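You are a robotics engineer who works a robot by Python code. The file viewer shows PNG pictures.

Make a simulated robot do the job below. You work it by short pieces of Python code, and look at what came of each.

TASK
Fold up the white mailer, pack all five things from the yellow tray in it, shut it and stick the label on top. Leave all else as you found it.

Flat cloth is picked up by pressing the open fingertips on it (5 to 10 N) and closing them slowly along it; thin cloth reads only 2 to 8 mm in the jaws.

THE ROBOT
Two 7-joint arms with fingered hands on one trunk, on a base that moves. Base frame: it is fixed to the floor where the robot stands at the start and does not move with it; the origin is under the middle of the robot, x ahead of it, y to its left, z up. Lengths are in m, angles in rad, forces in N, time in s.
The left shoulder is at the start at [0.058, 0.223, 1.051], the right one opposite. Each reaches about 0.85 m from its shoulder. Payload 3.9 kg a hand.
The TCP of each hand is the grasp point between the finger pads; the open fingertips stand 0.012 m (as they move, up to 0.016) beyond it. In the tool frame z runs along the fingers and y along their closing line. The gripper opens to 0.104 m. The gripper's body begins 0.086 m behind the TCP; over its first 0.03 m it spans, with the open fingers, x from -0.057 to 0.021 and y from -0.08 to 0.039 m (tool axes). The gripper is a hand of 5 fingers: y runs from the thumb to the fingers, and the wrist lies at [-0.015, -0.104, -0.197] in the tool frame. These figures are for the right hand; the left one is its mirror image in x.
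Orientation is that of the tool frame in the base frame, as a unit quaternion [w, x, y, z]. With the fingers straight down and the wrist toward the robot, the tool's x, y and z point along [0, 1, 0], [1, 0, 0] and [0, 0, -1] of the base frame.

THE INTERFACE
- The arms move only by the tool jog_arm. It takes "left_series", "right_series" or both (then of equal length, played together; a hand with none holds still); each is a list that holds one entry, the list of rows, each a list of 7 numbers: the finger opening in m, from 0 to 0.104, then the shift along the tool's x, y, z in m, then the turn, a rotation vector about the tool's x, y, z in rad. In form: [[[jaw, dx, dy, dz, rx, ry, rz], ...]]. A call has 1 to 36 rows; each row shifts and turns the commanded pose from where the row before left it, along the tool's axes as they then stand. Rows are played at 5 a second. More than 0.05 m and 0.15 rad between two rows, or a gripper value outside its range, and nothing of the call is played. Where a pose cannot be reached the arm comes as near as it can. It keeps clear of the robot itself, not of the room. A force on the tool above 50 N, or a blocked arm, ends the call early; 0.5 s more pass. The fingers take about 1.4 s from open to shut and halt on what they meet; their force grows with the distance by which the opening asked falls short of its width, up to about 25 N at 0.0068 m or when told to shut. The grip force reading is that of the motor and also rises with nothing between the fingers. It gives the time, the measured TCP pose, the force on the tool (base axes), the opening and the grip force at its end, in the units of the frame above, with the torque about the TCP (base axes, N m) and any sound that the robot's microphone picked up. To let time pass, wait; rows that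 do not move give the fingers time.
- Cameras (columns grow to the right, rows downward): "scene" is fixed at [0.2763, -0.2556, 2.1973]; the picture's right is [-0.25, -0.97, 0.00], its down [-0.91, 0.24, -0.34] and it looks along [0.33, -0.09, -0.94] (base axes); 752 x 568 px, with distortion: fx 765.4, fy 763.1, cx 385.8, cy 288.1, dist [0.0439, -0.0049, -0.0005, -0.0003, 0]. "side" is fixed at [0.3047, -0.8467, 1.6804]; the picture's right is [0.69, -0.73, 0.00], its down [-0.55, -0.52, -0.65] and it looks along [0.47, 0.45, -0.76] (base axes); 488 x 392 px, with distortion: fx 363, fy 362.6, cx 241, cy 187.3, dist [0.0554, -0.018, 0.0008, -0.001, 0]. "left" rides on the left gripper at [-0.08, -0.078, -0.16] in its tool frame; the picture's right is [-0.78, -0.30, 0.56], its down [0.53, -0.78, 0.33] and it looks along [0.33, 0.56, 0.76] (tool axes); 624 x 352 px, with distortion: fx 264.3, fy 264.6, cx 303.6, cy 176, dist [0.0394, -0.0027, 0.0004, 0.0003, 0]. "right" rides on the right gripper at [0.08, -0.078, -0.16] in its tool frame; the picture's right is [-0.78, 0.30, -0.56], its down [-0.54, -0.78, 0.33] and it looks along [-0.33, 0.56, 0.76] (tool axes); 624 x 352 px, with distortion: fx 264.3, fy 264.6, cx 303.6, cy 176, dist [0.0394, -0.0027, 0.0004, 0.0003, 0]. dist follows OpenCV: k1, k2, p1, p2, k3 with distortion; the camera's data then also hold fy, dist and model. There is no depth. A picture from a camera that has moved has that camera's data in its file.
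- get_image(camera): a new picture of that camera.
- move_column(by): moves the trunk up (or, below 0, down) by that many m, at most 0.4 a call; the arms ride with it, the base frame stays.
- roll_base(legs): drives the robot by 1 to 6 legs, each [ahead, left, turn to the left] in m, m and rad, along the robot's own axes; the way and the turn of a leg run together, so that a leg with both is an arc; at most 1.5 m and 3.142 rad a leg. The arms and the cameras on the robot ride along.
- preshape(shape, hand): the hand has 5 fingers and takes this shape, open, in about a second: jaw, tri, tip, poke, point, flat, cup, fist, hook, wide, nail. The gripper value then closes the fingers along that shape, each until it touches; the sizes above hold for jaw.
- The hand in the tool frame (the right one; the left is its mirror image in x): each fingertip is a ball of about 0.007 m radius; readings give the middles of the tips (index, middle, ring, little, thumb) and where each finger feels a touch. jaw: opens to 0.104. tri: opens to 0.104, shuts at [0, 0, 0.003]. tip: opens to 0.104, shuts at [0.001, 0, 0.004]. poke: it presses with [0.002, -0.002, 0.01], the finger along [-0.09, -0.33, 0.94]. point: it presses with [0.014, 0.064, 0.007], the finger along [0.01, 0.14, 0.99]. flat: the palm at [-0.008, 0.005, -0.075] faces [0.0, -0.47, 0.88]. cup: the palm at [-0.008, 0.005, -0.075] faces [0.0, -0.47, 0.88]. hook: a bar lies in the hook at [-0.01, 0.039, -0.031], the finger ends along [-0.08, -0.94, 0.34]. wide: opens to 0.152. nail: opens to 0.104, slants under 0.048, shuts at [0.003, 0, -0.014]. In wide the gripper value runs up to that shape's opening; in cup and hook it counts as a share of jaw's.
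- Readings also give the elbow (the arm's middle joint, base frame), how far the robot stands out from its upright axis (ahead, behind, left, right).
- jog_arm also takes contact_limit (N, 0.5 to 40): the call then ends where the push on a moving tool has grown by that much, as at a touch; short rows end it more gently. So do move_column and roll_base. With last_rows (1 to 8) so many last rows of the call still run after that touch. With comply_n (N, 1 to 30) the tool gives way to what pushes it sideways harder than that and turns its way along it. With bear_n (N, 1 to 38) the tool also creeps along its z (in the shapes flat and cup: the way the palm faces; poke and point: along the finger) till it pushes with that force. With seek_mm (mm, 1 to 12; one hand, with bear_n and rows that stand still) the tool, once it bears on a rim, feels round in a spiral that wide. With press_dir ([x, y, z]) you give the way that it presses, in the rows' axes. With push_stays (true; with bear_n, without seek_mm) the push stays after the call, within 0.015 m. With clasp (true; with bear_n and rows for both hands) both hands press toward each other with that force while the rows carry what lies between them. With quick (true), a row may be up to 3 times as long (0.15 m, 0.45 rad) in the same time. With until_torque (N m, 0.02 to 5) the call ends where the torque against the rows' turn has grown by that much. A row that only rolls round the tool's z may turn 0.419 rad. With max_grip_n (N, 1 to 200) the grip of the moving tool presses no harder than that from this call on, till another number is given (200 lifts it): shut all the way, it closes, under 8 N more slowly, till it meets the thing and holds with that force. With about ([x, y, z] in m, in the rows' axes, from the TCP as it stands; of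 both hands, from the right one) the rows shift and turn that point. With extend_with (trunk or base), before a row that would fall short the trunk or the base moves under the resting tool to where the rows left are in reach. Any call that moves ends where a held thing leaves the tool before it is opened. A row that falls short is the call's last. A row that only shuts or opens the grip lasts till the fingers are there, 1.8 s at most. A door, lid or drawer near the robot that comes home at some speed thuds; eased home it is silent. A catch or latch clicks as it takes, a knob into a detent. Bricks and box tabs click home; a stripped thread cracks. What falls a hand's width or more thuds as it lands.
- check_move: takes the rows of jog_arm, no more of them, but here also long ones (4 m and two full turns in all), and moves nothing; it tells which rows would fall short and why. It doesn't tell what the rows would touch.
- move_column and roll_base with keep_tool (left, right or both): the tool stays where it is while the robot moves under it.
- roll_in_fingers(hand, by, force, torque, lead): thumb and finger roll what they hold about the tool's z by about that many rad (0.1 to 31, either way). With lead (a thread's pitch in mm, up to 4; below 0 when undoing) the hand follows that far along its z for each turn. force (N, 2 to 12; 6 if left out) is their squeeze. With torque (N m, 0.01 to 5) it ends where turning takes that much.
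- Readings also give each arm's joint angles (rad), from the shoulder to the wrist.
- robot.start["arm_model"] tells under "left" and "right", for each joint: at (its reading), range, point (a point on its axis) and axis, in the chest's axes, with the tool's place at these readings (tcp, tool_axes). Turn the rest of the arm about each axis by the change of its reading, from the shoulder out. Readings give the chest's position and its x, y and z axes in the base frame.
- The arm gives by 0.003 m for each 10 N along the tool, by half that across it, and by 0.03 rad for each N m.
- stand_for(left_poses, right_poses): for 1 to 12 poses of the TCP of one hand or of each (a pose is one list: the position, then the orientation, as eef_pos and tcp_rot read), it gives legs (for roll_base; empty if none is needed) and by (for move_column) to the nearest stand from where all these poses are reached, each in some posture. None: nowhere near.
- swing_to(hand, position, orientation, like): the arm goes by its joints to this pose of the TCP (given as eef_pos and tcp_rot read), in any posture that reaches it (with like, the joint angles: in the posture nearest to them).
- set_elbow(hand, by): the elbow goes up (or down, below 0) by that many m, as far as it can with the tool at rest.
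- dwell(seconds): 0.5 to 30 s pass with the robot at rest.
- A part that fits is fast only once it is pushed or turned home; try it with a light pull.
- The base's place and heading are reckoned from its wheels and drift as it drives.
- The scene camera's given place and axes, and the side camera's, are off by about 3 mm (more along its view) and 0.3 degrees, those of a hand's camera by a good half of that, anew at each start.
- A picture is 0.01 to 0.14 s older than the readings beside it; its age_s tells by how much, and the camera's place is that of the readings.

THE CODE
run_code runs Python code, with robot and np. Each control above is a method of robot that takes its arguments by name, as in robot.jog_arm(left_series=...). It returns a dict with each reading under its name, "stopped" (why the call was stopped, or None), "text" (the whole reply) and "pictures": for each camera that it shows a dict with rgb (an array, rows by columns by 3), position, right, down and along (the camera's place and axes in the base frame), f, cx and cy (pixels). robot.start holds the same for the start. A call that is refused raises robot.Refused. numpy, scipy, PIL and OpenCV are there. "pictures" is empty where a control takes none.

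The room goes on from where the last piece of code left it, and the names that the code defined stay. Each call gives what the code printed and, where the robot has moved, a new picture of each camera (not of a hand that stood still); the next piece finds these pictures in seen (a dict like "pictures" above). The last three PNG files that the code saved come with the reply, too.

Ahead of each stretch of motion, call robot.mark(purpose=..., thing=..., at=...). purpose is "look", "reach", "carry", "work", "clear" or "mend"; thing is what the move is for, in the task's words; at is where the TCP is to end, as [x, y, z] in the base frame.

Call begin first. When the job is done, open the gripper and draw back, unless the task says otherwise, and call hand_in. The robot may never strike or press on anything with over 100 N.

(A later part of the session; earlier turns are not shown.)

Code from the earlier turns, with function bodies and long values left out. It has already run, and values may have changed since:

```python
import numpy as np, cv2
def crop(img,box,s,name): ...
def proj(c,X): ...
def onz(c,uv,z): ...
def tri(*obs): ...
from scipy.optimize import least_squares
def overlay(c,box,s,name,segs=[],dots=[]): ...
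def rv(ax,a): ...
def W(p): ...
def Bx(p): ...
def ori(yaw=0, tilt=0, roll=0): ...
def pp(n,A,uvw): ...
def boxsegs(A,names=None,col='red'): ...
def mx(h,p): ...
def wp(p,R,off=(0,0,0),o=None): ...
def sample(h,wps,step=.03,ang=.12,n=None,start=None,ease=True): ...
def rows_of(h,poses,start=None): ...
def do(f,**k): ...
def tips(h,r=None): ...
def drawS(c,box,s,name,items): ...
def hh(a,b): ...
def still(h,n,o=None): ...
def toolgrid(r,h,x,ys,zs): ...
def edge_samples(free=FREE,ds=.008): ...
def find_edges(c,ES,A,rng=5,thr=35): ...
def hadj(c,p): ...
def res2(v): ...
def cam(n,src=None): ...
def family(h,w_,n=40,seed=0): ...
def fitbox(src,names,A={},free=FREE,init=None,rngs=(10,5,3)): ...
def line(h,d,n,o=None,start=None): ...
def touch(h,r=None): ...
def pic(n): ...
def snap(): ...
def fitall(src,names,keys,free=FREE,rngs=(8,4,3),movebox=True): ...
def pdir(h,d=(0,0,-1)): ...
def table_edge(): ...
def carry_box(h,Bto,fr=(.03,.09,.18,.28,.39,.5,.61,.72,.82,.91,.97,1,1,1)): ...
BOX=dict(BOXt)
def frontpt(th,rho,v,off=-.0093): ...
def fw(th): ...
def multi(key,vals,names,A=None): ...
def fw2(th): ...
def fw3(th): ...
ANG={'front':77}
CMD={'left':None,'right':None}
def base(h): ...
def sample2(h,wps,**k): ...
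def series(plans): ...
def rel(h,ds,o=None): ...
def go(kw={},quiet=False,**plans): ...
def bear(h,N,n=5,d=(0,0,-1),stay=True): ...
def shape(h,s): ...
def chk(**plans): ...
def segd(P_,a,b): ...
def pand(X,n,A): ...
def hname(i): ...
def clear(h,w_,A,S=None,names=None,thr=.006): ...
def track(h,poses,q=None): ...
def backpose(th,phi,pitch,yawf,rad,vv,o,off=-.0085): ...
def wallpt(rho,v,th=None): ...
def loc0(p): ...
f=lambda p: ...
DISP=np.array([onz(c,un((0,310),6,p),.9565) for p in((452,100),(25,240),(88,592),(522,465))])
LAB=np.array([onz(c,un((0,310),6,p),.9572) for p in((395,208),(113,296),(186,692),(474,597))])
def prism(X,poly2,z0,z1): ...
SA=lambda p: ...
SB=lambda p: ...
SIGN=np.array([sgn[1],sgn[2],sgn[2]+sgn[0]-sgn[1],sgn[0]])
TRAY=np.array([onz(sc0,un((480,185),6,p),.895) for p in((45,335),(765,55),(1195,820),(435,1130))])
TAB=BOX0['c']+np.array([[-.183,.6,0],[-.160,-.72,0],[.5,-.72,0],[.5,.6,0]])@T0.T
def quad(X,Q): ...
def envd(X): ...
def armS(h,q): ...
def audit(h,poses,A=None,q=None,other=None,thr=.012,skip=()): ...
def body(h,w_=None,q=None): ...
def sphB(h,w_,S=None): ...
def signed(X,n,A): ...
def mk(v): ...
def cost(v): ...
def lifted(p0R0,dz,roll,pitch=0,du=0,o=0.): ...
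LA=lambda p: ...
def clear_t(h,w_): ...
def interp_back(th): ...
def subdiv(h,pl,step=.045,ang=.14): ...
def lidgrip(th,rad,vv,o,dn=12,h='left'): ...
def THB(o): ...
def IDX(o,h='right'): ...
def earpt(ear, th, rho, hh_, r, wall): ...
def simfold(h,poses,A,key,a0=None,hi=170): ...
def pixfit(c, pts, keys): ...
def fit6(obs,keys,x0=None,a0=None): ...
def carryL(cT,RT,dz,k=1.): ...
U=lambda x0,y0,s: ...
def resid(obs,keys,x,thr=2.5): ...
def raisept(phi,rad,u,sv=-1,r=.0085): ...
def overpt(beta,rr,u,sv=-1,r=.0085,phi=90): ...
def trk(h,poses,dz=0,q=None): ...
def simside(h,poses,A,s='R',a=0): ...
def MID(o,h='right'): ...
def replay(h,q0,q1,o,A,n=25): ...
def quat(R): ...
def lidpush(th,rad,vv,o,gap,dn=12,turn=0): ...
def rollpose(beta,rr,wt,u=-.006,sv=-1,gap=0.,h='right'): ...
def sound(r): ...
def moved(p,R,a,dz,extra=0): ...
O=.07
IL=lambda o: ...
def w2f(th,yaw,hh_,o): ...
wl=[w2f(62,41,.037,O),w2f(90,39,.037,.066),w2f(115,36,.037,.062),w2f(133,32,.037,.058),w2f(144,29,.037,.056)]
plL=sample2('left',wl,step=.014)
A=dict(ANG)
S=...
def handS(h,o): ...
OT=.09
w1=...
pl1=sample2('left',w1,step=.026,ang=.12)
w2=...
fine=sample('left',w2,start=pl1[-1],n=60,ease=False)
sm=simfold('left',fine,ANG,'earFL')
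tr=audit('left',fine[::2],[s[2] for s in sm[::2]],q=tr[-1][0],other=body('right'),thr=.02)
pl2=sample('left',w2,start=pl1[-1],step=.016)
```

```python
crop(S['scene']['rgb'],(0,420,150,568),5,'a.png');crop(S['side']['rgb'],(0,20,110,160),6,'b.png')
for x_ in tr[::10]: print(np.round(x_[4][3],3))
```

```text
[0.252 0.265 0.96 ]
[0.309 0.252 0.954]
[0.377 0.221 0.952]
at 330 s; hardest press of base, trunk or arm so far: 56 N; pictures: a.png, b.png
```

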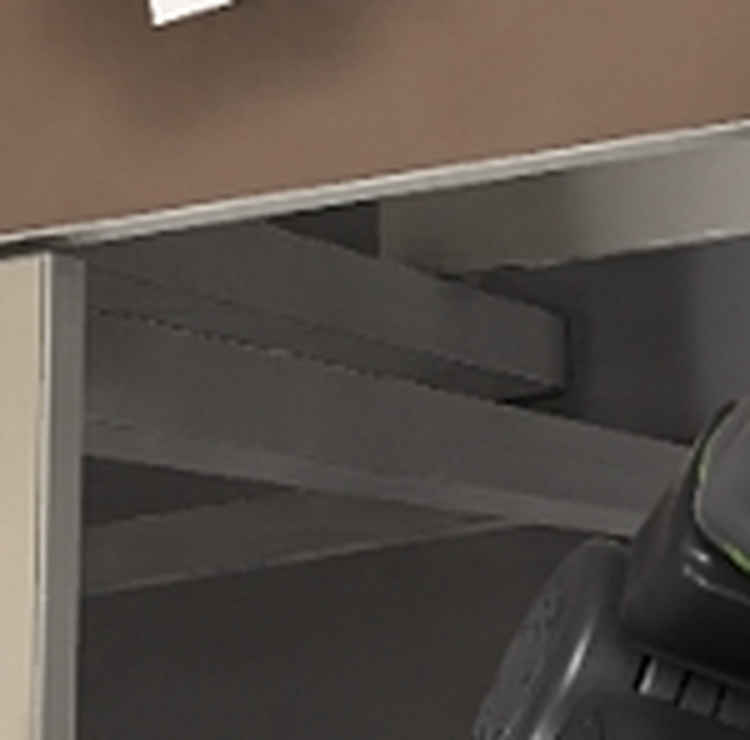

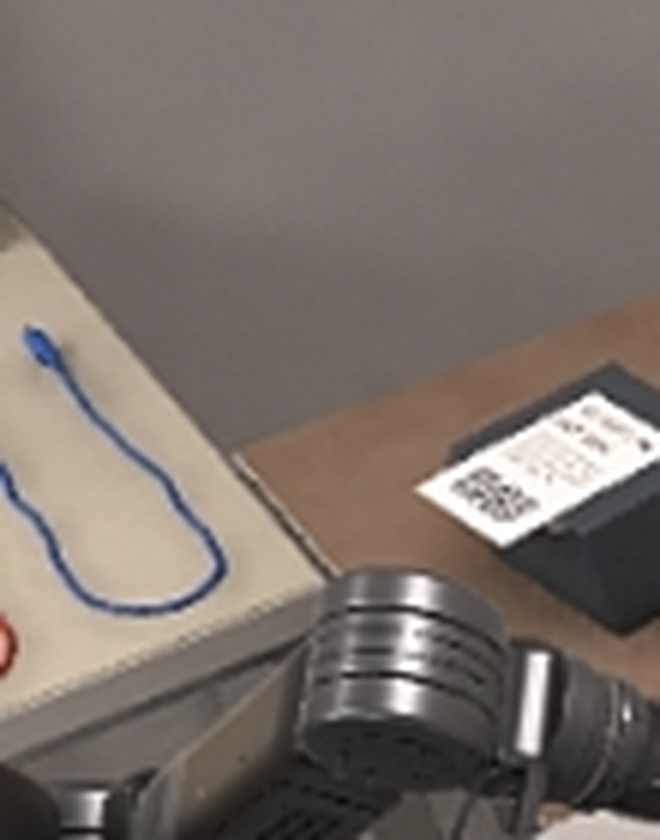

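```python
cs,cd=cam('scene',S),cam('side',S)
X,e=tri((cs,U(0,420,5)(48,254)),(cd,U(0,20,6)(328,580)));print(X,e,Bx(X))
for z in(.88,X[2]):
    a=onz(cs,U(0,420,5)(48,254),z);b=onz(cs,U(0,420,5)(31,735),z);c_=onz(cd,U(0,20,6)(0,718),z);d_=onz(cd,U(0,20,6)(5,205),z)
    print(z,a,b,c_,d_,'box',Bx(a),Bx(b),Bx(c_))
```

```text
[0.5866 0.2994 0.8786] [0.0009614438547914556, 0.0009614438547913571] [ 0.0042  0.5547 -0.0013]
0.88 [0.5853 0.2988 0.88  ] [0.4352 0.3159 0.88  ] [0.4116 0.3121 0.88  ] [0.6374 0.8157 0.88  ] box [0.0029 0.5542 0.0001] [-0.1459  0.5804  0.0001] [-0.1697  0.5781  0.0001]
0.8785703544836565 [0.5856 0.2994 0.8786] [0.4354 0.3165 0.8786] [0.4118 0.3142 0.8786] [0.638  0.8187 0.8786] box [ 0.0032  0.5547 -0.0013] [-0.1457  0.581  -0.0013] [-0.1693  0.5802 -0.0013]
at 330 s; hardest press of base, trunk or arm so far: 56 N; pictures: none, as the robot has not moved
```

```python
SIDE=np.array([[.5856,.2994],[.638,.8187],[-.2,.9],[-.2,.385]])
def envd(X):
    return {'disp':prism(X,DISP[:,:2],.8,.957),'label':prism(X,LAB[:,:2],.95,.958),'sign':quad(X,SIGN),'tray':prism(X,TRAY[:,:2],.8,.896),'table':prism(X,TAB[:,:2],.84,.88),'sidetab':prism(X,SIDE,.6,.888)}
print(prism(np.array([[.4,.25,.85],[.4,.5,.95],[.4,.5,.85]]),SIDE,.6,.888))
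tr=audit('left',pl1+pl2,None,other=body('right'),thr=.03)
robot.mark(purpose='reach',thing='front left ear of the white mailer',at=pl1[-1][0].tolist())
r=go(left=pl1);print(tips('left'),r['left_elbow'])
S=snap()
overlay(cam('scene',S),(170,290,330,460),6,'a.png',multi('earBL',[85,90,95,100],['earBL']))
```

```text
[ 0.0692  0.062  -0.038 ]
left ik err 0.000 margin 0.11 elbow z 0.04..0.26 {'table': '18mm row2 thumb0'}
left miss mm [-1.2  3.9 -0.8] deg 0.2
t 334.2 stopped: None
left box [-0.1075  0.1435  0.0652] F [0.1 0.1 0.1] w 0.0905 g 0.1 q [-0.22  0.93 -0.11  2.39  1.71 -0.72 -0.87]
right box [-0.0091 -0.1139  0.0163] F [-0.7 -5.  16.6] w 0.0988 g 0.0 q [ 0.84  0.61 -0.76  1.68  1.5  -1.54 -0.97]
  | right_still pressing with: 18
  | right_touch: [-, [-0.0082, 0.0632, 0.0111], -, -, -]
  | left joints allow a turn about the tool's z of: [3.316, -0.349]
  | hardest press of base, trunk or arm so far: 56 N
  | stops so far: 1
[[-0.1081  0.0992  0.0937]
 [-0.0909  0.1011  0.0931]
 [-0.0752  0.1058  0.0968]
 [-0.0617  0.1195  0.1069]
 [-0.1132  0.1834  0.0309]] [0.2628, 0.2938, 0.9897]
at 334 s; hardest press of base, trunk or arm so far: 56 N; pictures: scene, left, side, a.png
```

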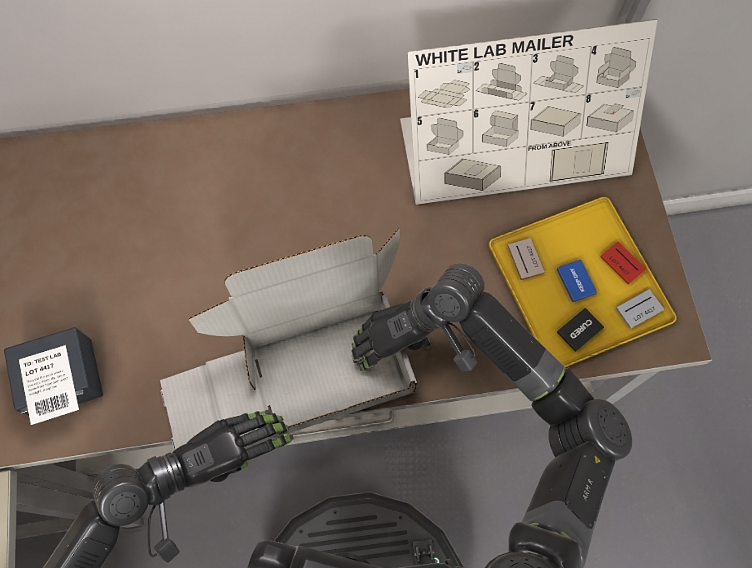

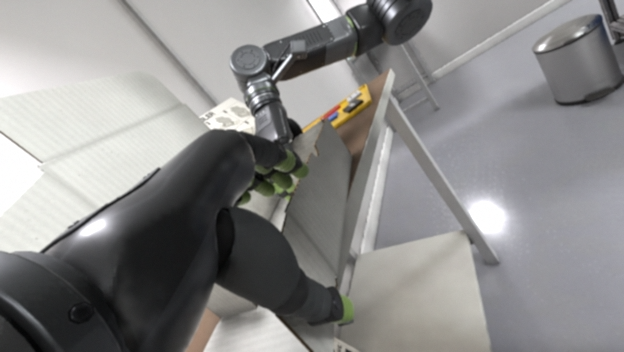

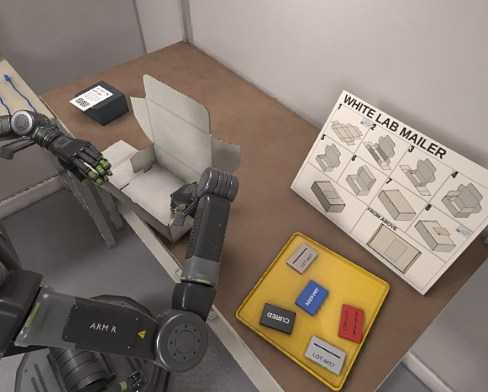

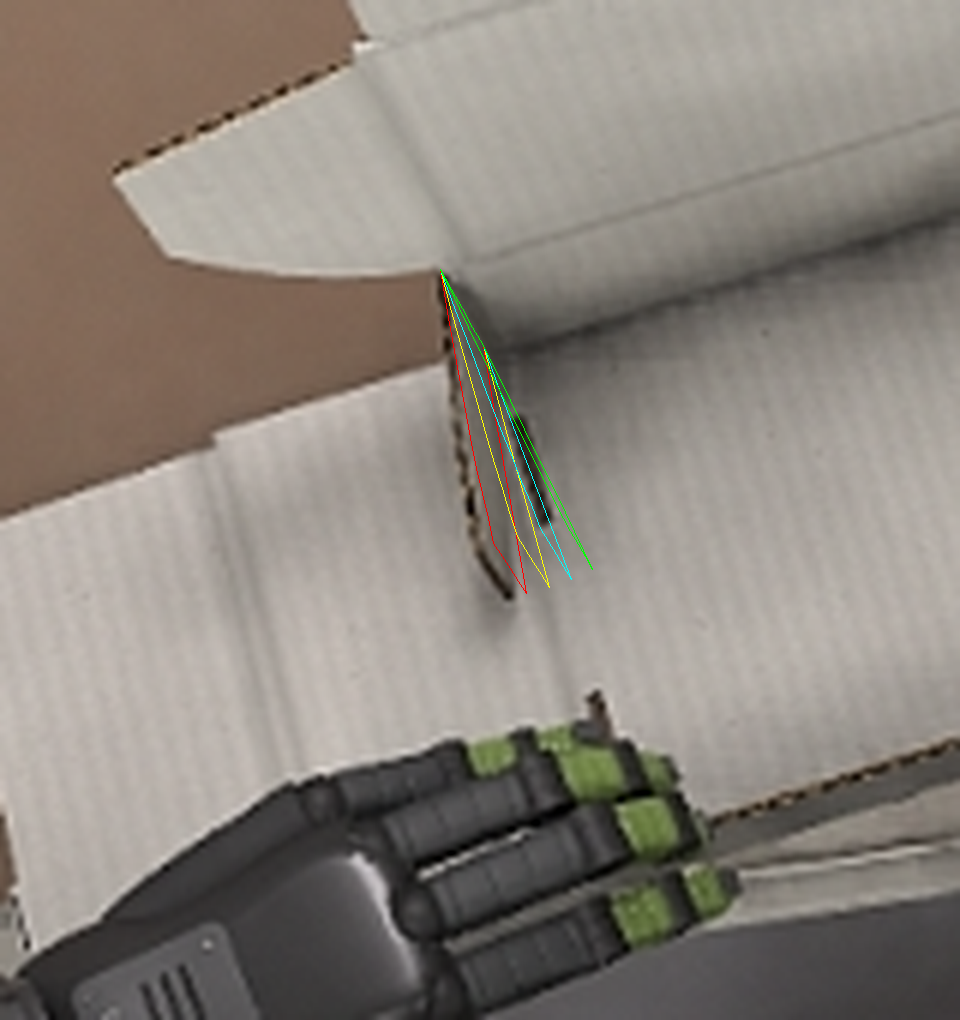

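```python
ANG.update(earBL=81);CMD['left']=None
w2=[wp(earpt('earFL',th,.061,.034,.0078,wall),ori(-yaw,t),THB(OT),OT) for th,yaw,t,wall in[(5,82,37,88),(35,83,37,90),(65,85,36,89),(95,88,35,87),(125,90,35,85),(145,92,35,85),(157,94,35,85)]]
plL=sample2('left',w2,step=.014)
fine=subdiv('left',plL,.004,.03);sm=simfold('left',fine,ANG,'earFL');print(sm[-1][:2])
tr=audit('left',fine[::2],[s[2] for s in sm[::2]],other=body('right'),thr=.02)
if chk(left=plL):
    robot.mark(purpose='work',thing='front left ear of the white mailer',at=plL[-1][0].tolist())
    r=go(left=plL+[plL[-1]]*2);print(tips('left'),touch('left'),sound(r))
    S=snap();ANG.update(earFL=157)
    overlay(cam('left',S),(250,100,550,352),3.6,'a.png',multi('earFL',[143,150,157,164],['earFL'])+boxsegs(ANG,['front']))
```

```text
(157, 'thumb0')
left ik err 0.000 margin 0.14 elbow z 0.07..0.11 {'front': '8mm row0 m0', 'earFL': '0mm row29 thumb0'}
every row is in reach
left miss mm [-0.7 -2.2  0.9] deg 0.3
t 339.2 stopped: None
left box [-0.0573  0.0265  0.0706] F [ 0.   0.3 -0.1] w 0.0904 g 0.0 q [ 0.42  0.6  -0.57  2.09  1.53 -0.96 -0.71]
right box [-0.0089 -0.1142  0.0165] F [-2.  -4.8 17.4] w 0.099 g 0.0 q [ 0.84  0.61 -0.76  1.68  1.51 -1.54 -0.97]
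  | left_mean force: [0.6, 0.16, -0.13]
  | left_touch: [-, -, -, -, [-0.0074, -0.0507, 0.0051]]
  | right_mean force: [-1.08, -4.53, 18.32]
  | right_still pressing with: 18
  | right_touch: [-, [-0.0079, 0.0623, 0.0122], -, -, -]
  | left joints allow a turn about the tool's z of: [3.142, -1.92]
  | hardest press of base, trunk or arm so far: 56 N
  | stops so far: 1
[[-0.0672 -0.0179  0.0973]
 [-0.05   -0.0195  0.0967]
 [-0.0337 -0.0183  0.1006]
 [-0.0177 -0.0081  0.1113]
 [-0.0543  0.0681  0.0379]] [(4, array([-0.0619,  0.0656,  0.0374]))] []
at 339 s; hardest press of base, trunk or arm so far: 56 N; pictures: scene, left, side, a.png
```

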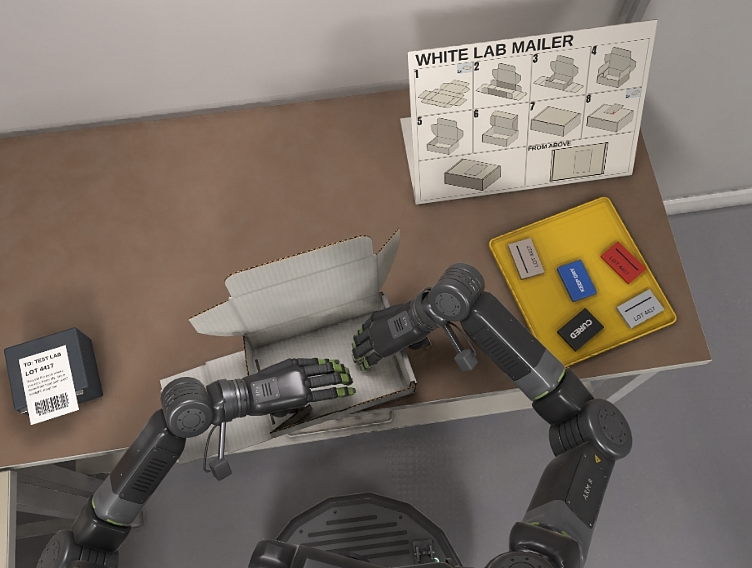

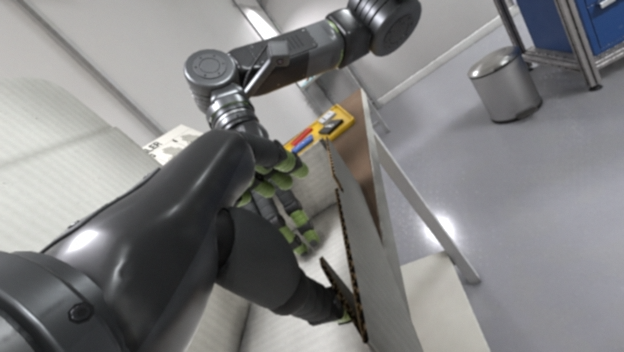

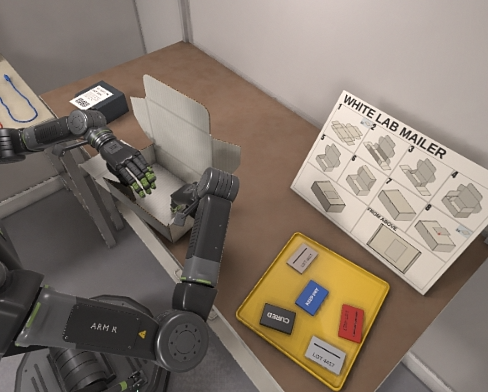

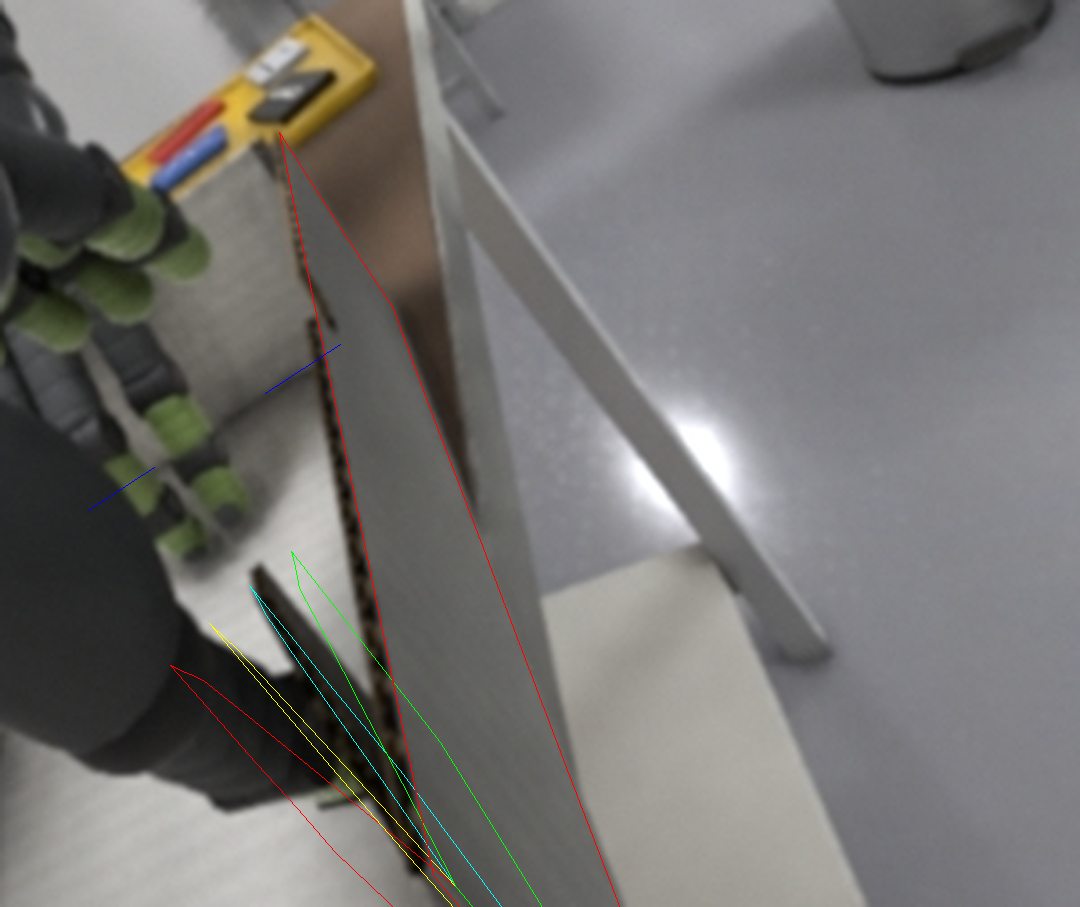

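```python
ANG.update(earFL=82,front=86);CMD['left']=None
ML=lambda o:MID(o,'left');O=.1
for hd,tl,um,vm in[(-64,45,-.078,.264),(-58,45,-.078,.262),(-68,42,-.078,.266)]:
    wA=[wp(earpt('earFL',128,.061,.036,.0078,85),ori(-90,35),THB(OT),OT),wp(earpt('earFL',92,.061,.042,.0078,85),ori(-86,36),THB(OT),OT),wp([-.04,.2,.058],ori(-78,38),THB(OT),OT),
        wp([-.085,.245,.095],ori((hd-76)/2,41),ML(O),O),wp([um-.012,vm+.042,.035],ori(hd,tl-1),ML(O),O),wp([um-.012,vm+.036,-.018],ori(hd,tl),ML(O),O),wp([um,vm,-.028],ori(hd,tl),ML(O),O)]
    plA=sample2('left',wA,step=.026)
    fine=subdiv('left',plA,.006,.04)
    tr=audit('left',fine[16:],ANG,q=track('left',fine[:16])[-1][0],other=body('right'),thr=.03,skip=('earFL','earBL','base','outL','stripL'));print(len(plA),np.round(tr[-1][0],2),np.round(tr[-1][4][3],3))
    wC=[wp(raisept(f,rad,u,1),ori(-y,t),ML(o),o) for f,rad,u,y,t,o in[(-3,.134,um+.001,-hd,tl,O),(8,.135,-.073,-hd+2,44,O),(24,.139,-.056,-hd+8,41,O),(46,.143,-.034,81,36,.095),(68,.145,-.016,87,31,.09),(88,.146,-.008,90,28,.09)]]
    fine=sample('left',wC,start=plA[-1],n=60,ease=False);sm=simside('left',fine,ANG,'L');print([(a,w) for a,w,_ in sm[::6]],sm[-1][:2])
    tr=audit('left',fine[::2],[s[2] for s in sm[::2]],q=tr[-1][0],other=body('right'),thr=.03,skip=('earFL','earBL','base','outL','stripL'))
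    chk(left=plA)
```

```text
left ik err 0.000 margin 0.20 elbow z 0.03..0.09 {'sidetab': '4mm row66 wrist', 'inL': '-4mm row75 r3', 'table': '14mm row75 l0'}
23 [-0.53  0.23  0.56  1.92  1.9  -1.34 -1.59] [0.113 0.134 0.912]
[(5.0, 'r3'), (14.0, 'm3'), (24.0, 'm3'), (31.0, 'm3'), (38.0, 'm3'), (45.0, 'm2'), (53.0, 'm2'), (61.0, 'm2'), (70.0, 'm1'), (79.0, 'm1')] (88.5, 'm0')
left ik err 0.000 margin 0.42 elbow z 0.03..0.12 {'table': '12mm row2 l0', 'inL': '0mm row21 m2'}
every row is in reach
left ik err 0.000 margin 0.18 elbow z 0.04..0.09 {'inL': '-5mm row74 r3', 'sidetab': '22mm row64 wrist', 'table': '16mm row74 l0'}
22 [-0.58  0.15  0.57  1.98  1.87 -1.26 -1.59] [0.093 0.112 0.915]
[(5.0, 'r3'), (14.0, 'r3'), (24.5, 'm3'), (31.5, 'm3'), (38.5, 'm3'), (45.0, 'm2'), (52.5, 'm2'), (61.0, 'm2'), (69.5, 'm1'), (79.0, 'm1')] (88.5, 'm0')
left ik err 0.000 margin 0.37 elbow z 0.04..0.12 {'table': '15mm row2 l0', 'inL': '0mm row19 m2'}
every row is in reach
left ik err 0.000 margin 0.22 elbow z 0.04..0.09 {'sidetab': '-2mm row67 wrist', 'inL': '-3mm row76 r3', 'table': '11mm row76 l0'}
23 [-0.52  0.3   0.54  1.91  1.89 -1.37 -1.55] [0.125 0.157 0.916]
[(5.0, 'r3'), (14.5, 'm3'), (24.0, 'm3'), (31.0, 'm3'), (38.0, 'm3'), (45.5, 'm2'), (53.5, 'm2'), (61.5, 'm2'), (70.0, 'm1'), (79.5, 'i0')] (88.5, 'm0')
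left ik err 0.000 margin 0.42 elbow z 0.04..0.12 {'table': '10mm row1 l0', 'inL': '0mm row11 m3'}
every row is in reach
at 339 s; hardest press of base, trunk or arm so far: 56 N; pictures: scene, side
```

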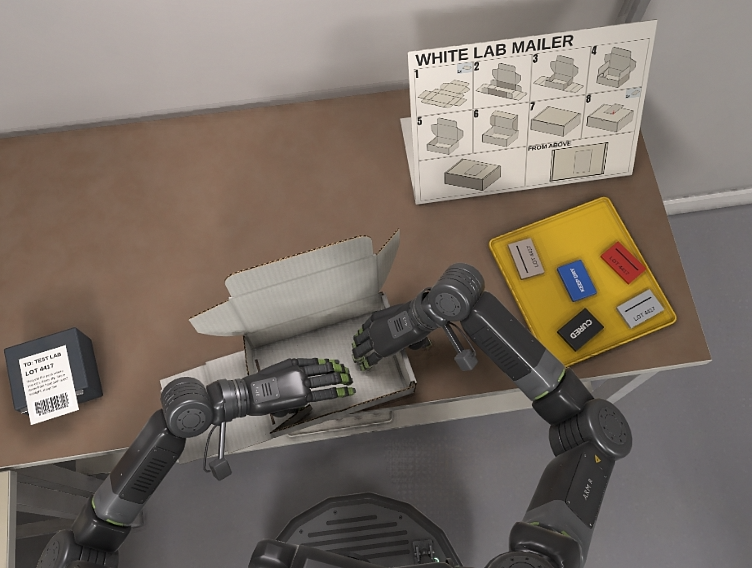

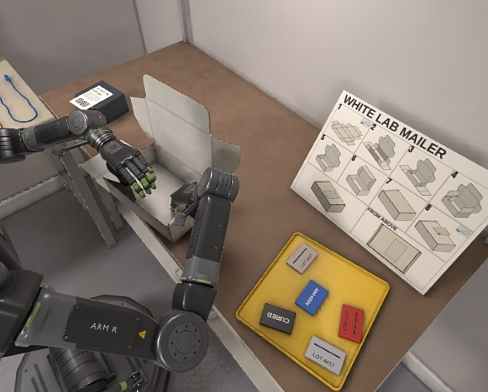

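```python
hd,tl,um,vm=-58,45,-.074,.262
wA=[wp(earpt('earFL',128,.061,.036,.0078,85),ori(-90,35),THB(OT),OT),wp(earpt('earFL',92,.061,.042,.0078,85),ori(-86,36),THB(OT),OT),wp([-.045,.2,.058],ori(-77,38),THB(OT),OT),
    wp([-.098,.235,.098],ori(-66,41),ML(O),O),wp([um-.036,vm+.024,.035],ori(hd,tl-1),ML(O),O),wp([um-.03,vm+.022,-.02],ori(hd,tl),ML(O),O),wp([um,vm,-.033],ori(hd,tl),ML(O),O)]
plA=sample2('left',wA,step=.026)
fine=subdiv('left',plA,.006,.04)
tr=audit('left',fine[16:],ANG,q=track('left',fine[:16])[-1][0],other=body('right'),thr=.03,skip=('base',));print(len(plA))
print([clear('left',w_,ANG,names=['inL'],thr=.004)[:1] for w_ in plA[-8:]])
if chk(left=plA):
    robot.mark(purpose='reach',thing='left side wall of the white mailer',at=plA[-1][0].tolist())
    r=go(left=plA);print(tips('left'),touch('left'),r['left_elbow'])
```

```text
left ik err 0.000 margin 0.13 elbow z 0.03..0.09 {'earFL': '5mm row0 thumb0', 'earBL': '29mm row0 thumb0', 'inL': '-3mm row74 r3', 'table': '12mm row74 l0'}
22
[['table:thumb0 -5'], ['table:thumb0 -26'], ['table:thumb0 -49'], ['table:thumb0 -74'], ['table:thumb0 -99'], ['table:thumb0 -112'], ['inL:r3 4'], ['inL:r3 -3']]
every row is in reach
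left miss mm [ 1.5 -0.3 -0.3] deg 0.6
t 344.2 stopped: None
left box [-0.1047  0.2925 -0.0708] F [-0.8 -0.1  0.2] w 0.0976 g 0.1 q [-0.67  0.35  0.43  1.95  2.05 -1.04 -1.68]
right box [-0.0089 -0.1137  0.0164] F [-0.7 -5.2 18.4] w 0.099 g 0.1 q [ 0.84  0.61 -0.76  1.67  1.5  -1.54 -0.98]
  | right_still pressing with: 18
  | right_touch: [-, [-0.0071, 0.0616, 0.0126], -, -, -]
  | left joints allow a turn about the tool's z of: [3.491, -0.873]
  | hardest press of base, trunk or arm so far: 56 N
  | stops so far: 1
[[-0.0879  0.2527 -0.0345]
 [-0.0716  0.2619 -0.0334]
 [-0.0591  0.2722 -0.0311]
 [-0.0547  0.2918 -0.0209]
 [-0.1256  0.3259 -0.1126]] None [0.0939, 0.1734, 0.9467]
at 344 s; hardest press of base, trunk or arm so far: 56 N; pictures: scene, left, side
```

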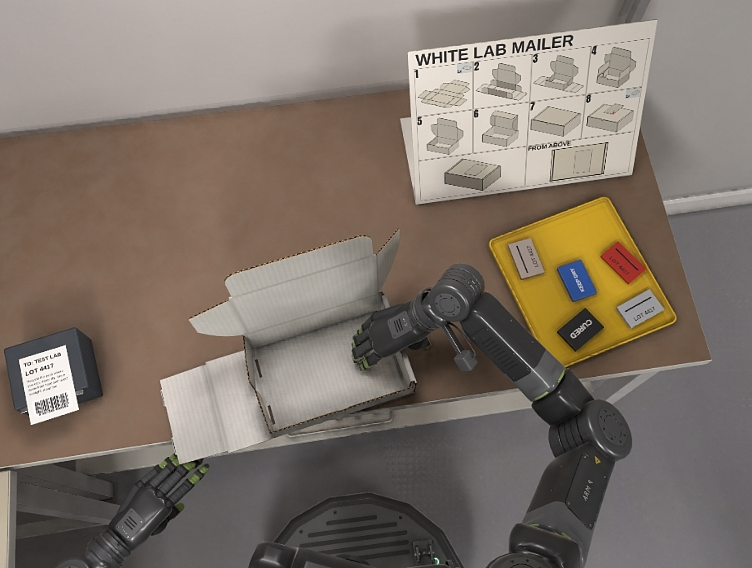

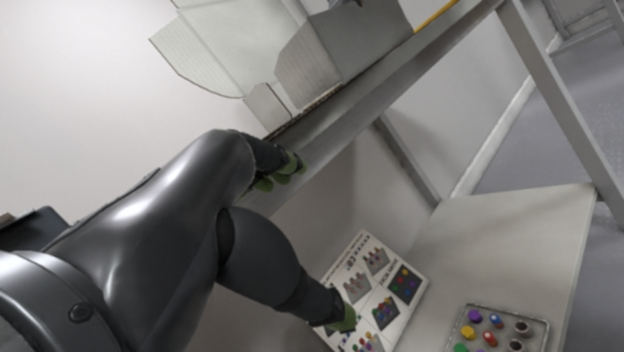

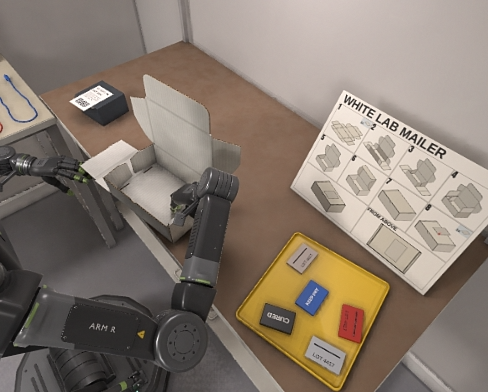

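```python
wC=[wp(raisept(f,rad,u,1),ori(-y,t),ML(o),o) for f,rad,u,y,t,o in[(-3,.134,-.072,58,45,O),(8,.135,-.069,60,44,O),(24,.139,-.054,66,41,O),(42,.143,-.036,78,37,.096)]]
plC=sample2('left',wC,step=.017)
fine=subdiv('left',plC,.005,.03);sm=simside('left',fine,ANG,'L');print([(a,w) for a,w,_ in sm[::6]],sm[-1][:2])
tr=audit('left',fine[::2],[s[2] for s in sm[::2]],other=body('right'),thr=.02)
if chk(left=plC):
    robot.mark(purpose='work',thing='left side wall of the white mailer',at=wp(raisept(88,.146,-.008,1),ori(-90,28),ML(.09),.09)[0].tolist())
    r=go(left=plC+[plC[-1]]*2);print(tips('left'),touch('left'),sound(r))
```

```text
[(2.5, 'r3'), (11.5, 'm3'), (20.0, 'm3'), (27.5, 'm3'), (33.5, 'm3'), (39.5, 'm3'), (45.5, 'm2')] (46.0, 'm2')
left ik err 0.000 margin 0.38 elbow z 0.04..0.06 {'table': '10mm row2 l0', 'inL': '0mm row7 m3'}
every row is in reach
left miss mm [-0.8 -0.4  0.3] deg 0.3
t 347.8 stopped: None
left box [-0.0572  0.2801  0.0613] F [ 0.7  1.7 -0.4] w 0.0932 g 0.1 q [-0.45  0.85  0.42  2.11  2.09 -1.09 -1.21]
right box [-0.0059 -0.1098  0.0142] F [ 3.2  2.3 17.1] w 0.0989 g 0.1 q [ 0.84  0.61 -0.76  1.68  1.5  -1.53 -0.97]
  | left_mean force: [0.12, 0.87, -0.68]
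  | left_touch: [-, [0.0087, 0.0707, -0.0117], -, -, -]
  | right_mean force: [2.55, 0.38, 17.98]
  | right_still pressing with: 18
  | right_touch: [-, [-0.0064, 0.0629, 0.0116], -, -, -]
  | left joints allow a turn about the tool's z of: [2.618, -0.873]
  | hardest press of base, trunk or arm so far: 56 N
  | stops so far: 1
[[-0.0536  0.2337  0.0913]
 [-0.0362  0.2366  0.092 ]
 [-0.0204  0.2418  0.0955]
 [-0.009   0.2564  0.1093]
 [-0.0663  0.3229  0.0263]] [(1, array([-0.0383,  0.2337,  0.1132]))] []
at 348 s; hardest press of base, trunk or arm so far: 56 N; pictures: scene, right, left, side
```

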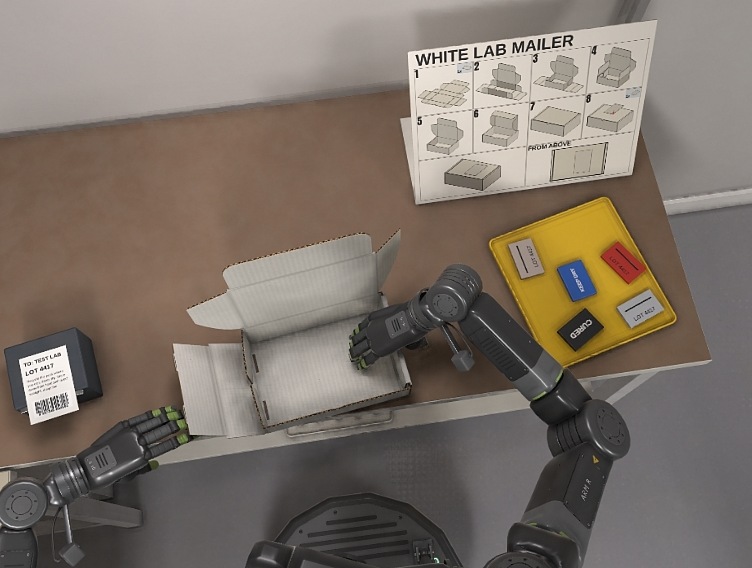

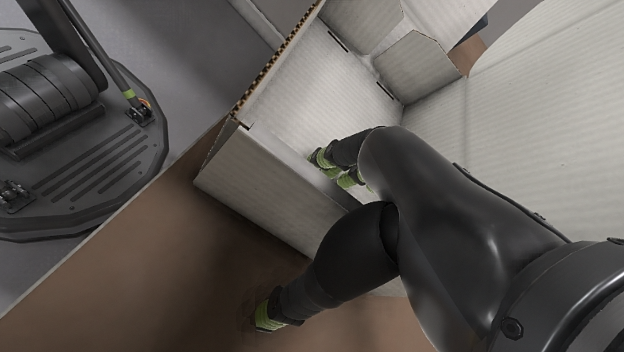

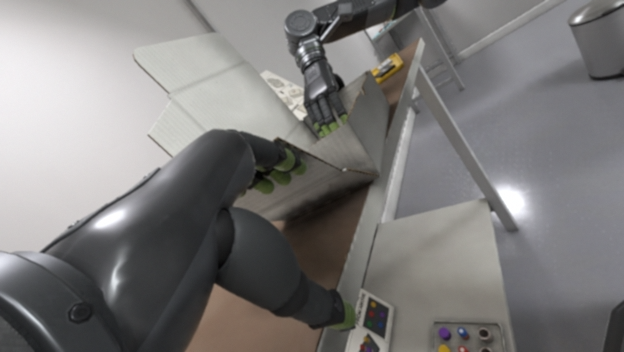

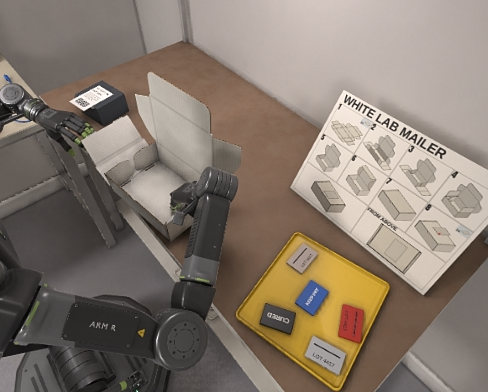

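```python
S=snap()
crop(S['scene']['rgb'],(160,220,440,450),4,'a.png')
crop(S['right']['rgb'],(180,0,500,220),3.5,'b.png')
```

```text
at 348 s; hardest press of base, trunk or arm so far: 56 N; pictures: a.png, b.png
```

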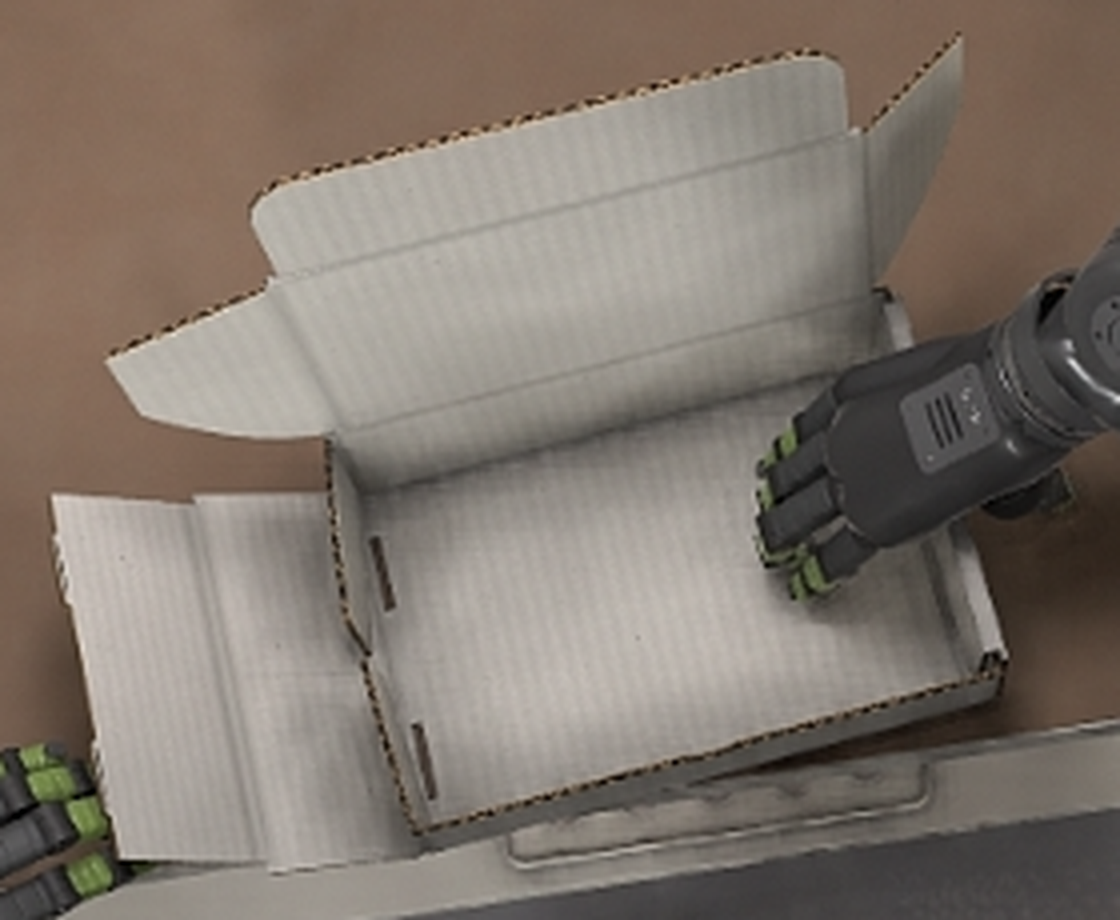

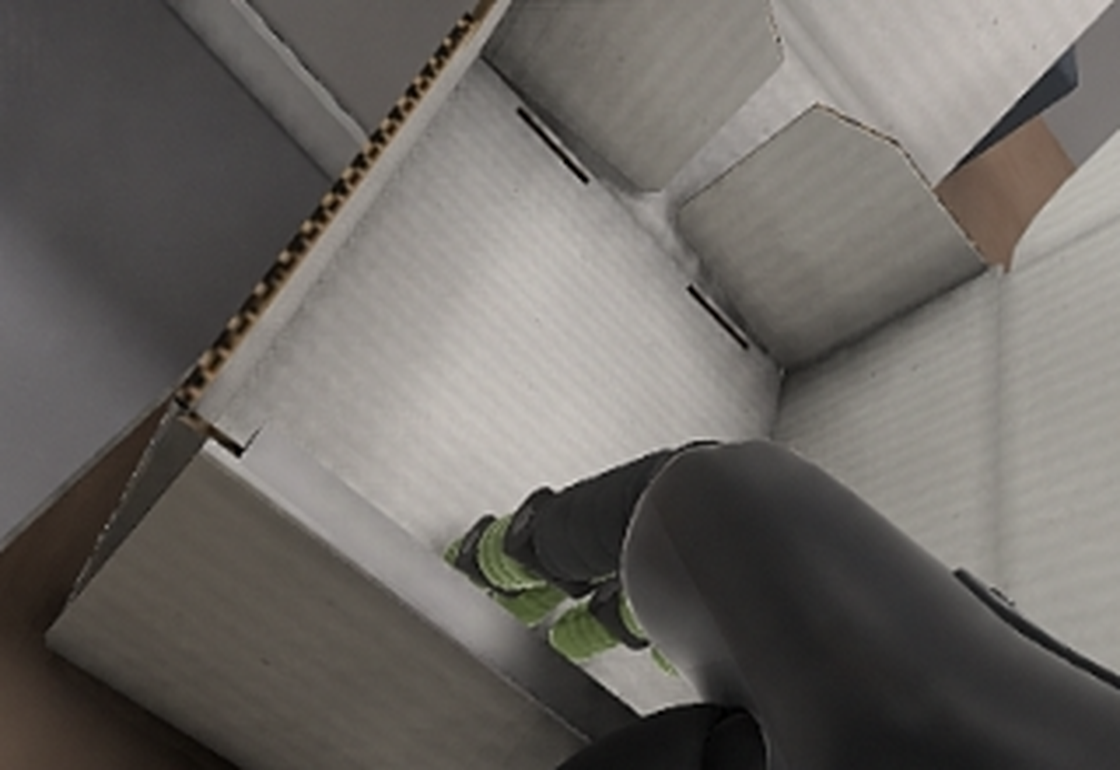

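```python
cs,cd,cr=cam('scene',S),cam('side',S),cam('right',S)
ua=U(160,220,4);uc=U(180,0,3.5)
obs=[(cs,'base',(.06,.119,.003),ua(375,538)),(cs,'base',(.0265,.119,.003),ua(391,611)),(cs,'base',(-.0265,.119,.003),ua(417,724)),(cs,'base',(-.06,.119,.003),ua(435,799)),
(cr,'base',(.06,.119,.003),uc(746,347)),(cr,'base',(.0265,.119,.003),uc(689,287)),(cr,'base',(-.0265,.119,.003),uc(586,182)),(cr,'base',(-.06,.119,.003),uc(518,109)),
(cr,'base',(-.083,-.127,.0),uc(47,640)),(cs,'base',(-.083,-.127,.0),ua(1000,702)),(cr,'front',(-.1595,-.1225,.0015),uc(182,403)),(cs,'front',(-.1595,-.1225,.0015),ua(998,672)),(cs,'front',(-.1595,.1225,.0015),ua(415,832)),
(cs,'inL',(.076,.2865,.003),ua(52,494)),(cs,'inL',(-.076,.2865,.003),ua(119,859)),(cs,'outL',(.083,.204,.003),ua(194,494)),(cs,'outL',(-.083,.204,.003),ua(271,871)),
(cs,'lid',(.319,-.115,.003),ua(860,128)),(cs,'lid',(.319,.115,.003),ua(268,280)),(cs,'dustL',(.2883,.1835,.003),ua(106,360)),(cr,'lid',(.16,.115,.003),uc(1003,268)),(cr,'earBL',(.1418,.1995,.003),uc(817,104)),(cr,'earFL',(-.1413,.1995,.003),uc(783,62))]
keys=['back','lid','front','earFL','earBL','outL','stripL']
x=fit6(obs,keys,a0=[86,0,85,82,82,42,3]);resid(obs,keys,x)
```

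```text
c [ 0.6195 -0.2502  0.8839] in old box [0.0033 0.0041 0.004 ] ypr [ 0.8 -0.1 -0.3] {'back': 88.2, 'lid': -2.7, 'front': 87.0, 'earFL': 82.0, 'earBL': 77.8, 'outL': 41.4, 'stripL': 15.9} res med 0.24 max 4.7
8 base (-0.083, -0.127, 0.0) [193. 182.] [-4.7  1.9]
at 348 s; hardest press of base, trunk or arm so far: 56 N; pictures: none, as the robot has not moved
```

```python
def fit3(obs,keys,a0=None,upd=True):
    a0=np.array([ANG.get(k,0) for k in keys],float) if a0 is None else np.array(a0,float);z=BOX['c'][2]
    def f(x):
        A=dict(ANG);A.update(zip(keys,x[3:]));R=rv([0,0,1],x[2])
        return np.r_[np.concatenate([proj(c,[np.r_[x[:2],z]+R@pp(n,A,q)])[0]-px for c,n,q,px in obs]),(x[3:]-a0)/60]
    s=least_squares(f,np.r_[BOX['c'][:2],BOX['yaw'],a0],loss='soft_l1',x_scale=[.001,.001,.005]+[1]*len(keys))
    print('shift',np.round(Bx(np.r_[s.x[:2],z]),4),'yaw %.1f'%np.degrees(s.x[2]),dict(zip(keys,np.round(s.x[3:],1).tolist())),'res med %.2f max %.1f'%(np.median(abs(s.fun)),abs(s.fun).max()))
    if upd: BOX['c']=np.r_[s.x[:2],z];BOX['yaw']=s.x[2];ANG.update(zip(keys,s.x[3:]))
fit3(obs,keys,a0=[86,0,85,82,82,42,3])
CMD['left']=None
wC=[wp(raisept(f,rad,u,1),ori(-y,t),ML(o),o) for f,rad,u,y,t,o in[(54,.144,-.028,81,34,.094),(70,.145,-.016,87,31,.09),(88,.146,-.008,90,28,.09)]]
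wC+=[wp(overpt(b,.06,-.008,1),ori(-90,t),ML(o),o) for b,t,o in[(10,28,.09),(28,28,.085),(48,27,.08),(66,27,.078)]]
plC=sample2('left',wC,step=.014)
A=dict(ANG);A.update(outL=90,stripL=33,inL=33)
tr=audit('left',plC,{k:v for k,v in A.items()},other=body('right'),thr=.02,skip=('inL','outL','stripL'))
print(len(plC))
if chk(left=plC):
    r=go(left=plC+[plC[-1]]*2);print(tips('left'),touch('left'),sound(r))
    S=snap();ANG.update(A);ANG.update(earFL=90,earBL=90)
    overlay(cam('scene',S),(160,220,440,450),4,'a.png',boxsegs(ANG,['base','front','back','lid','outL','inL']))
    overlay(cam('right',S),(180,0,500,220),3.5,'b.png',boxsegs(ANG,['base','outL','inL']))
```

```text
shift [0.004  0.0065 0.    ] yaw 0.7 {'back': 88.2, 'lid': -2.8, 'front': 86.8, 'earFL': 79.3, 'earBL': 71.1, 'outL': 43.2, 'stripL': 13.9} res med 0.53 max 3.8
left ik err 0.000 margin 0.41 elbow z 0.08..0.12 {'earFL': '12mm row18 thumb0'}
19
every row is in reach
left miss mm [-2.   0.7  0.6] deg 0.3
t 352.5 stopped: None
left box [-0.021   0.1143  0.1006] F [0.3 1.2 1.9] w 0.0787 g 0.1 q [ 0.53  0.84 -0.47  2.04  1.78 -1.09 -0.75]
right box [-0.0052 -0.1156  0.0151] F [ 2.7  2.  18.4] w 0.0986 g 0.1 q [ 0.84  0.6  -0.76  1.68  1.5  -1.53 -0.97]
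  | left_mean force: [0.37, 1.58, 1.15]
  | left_touch: [-, [0.0102, 0.0497, 0.0126], -, -, -]
  | right_mean force: [2.15, 3.63, 18.02]
  | right_still pressing with: 18
  | right_touch: [-, [-0.0071, 0.0616, 0.0104], -, -, -]
  | left joints allow a turn about the tool's z of: [2.793, -2.967]
  | hardest press of base, trunk or arm so far: 56 N
  | stops so far: 1
[[-0.0272  0.0708  0.1183]
 [-0.0101  0.0693  0.1186]
 [ 0.0055  0.0721  0.1217]
 [ 0.0221  0.0779  0.1349]
 [-0.0209  0.1549  0.077 ]] [(1, array([-0.0109,  0.0643,  0.1122]))] []
at 353 s; hardest press of base, trunk or arm so far: 56 N; pictures: scene, left, side, a.png, b.png
```

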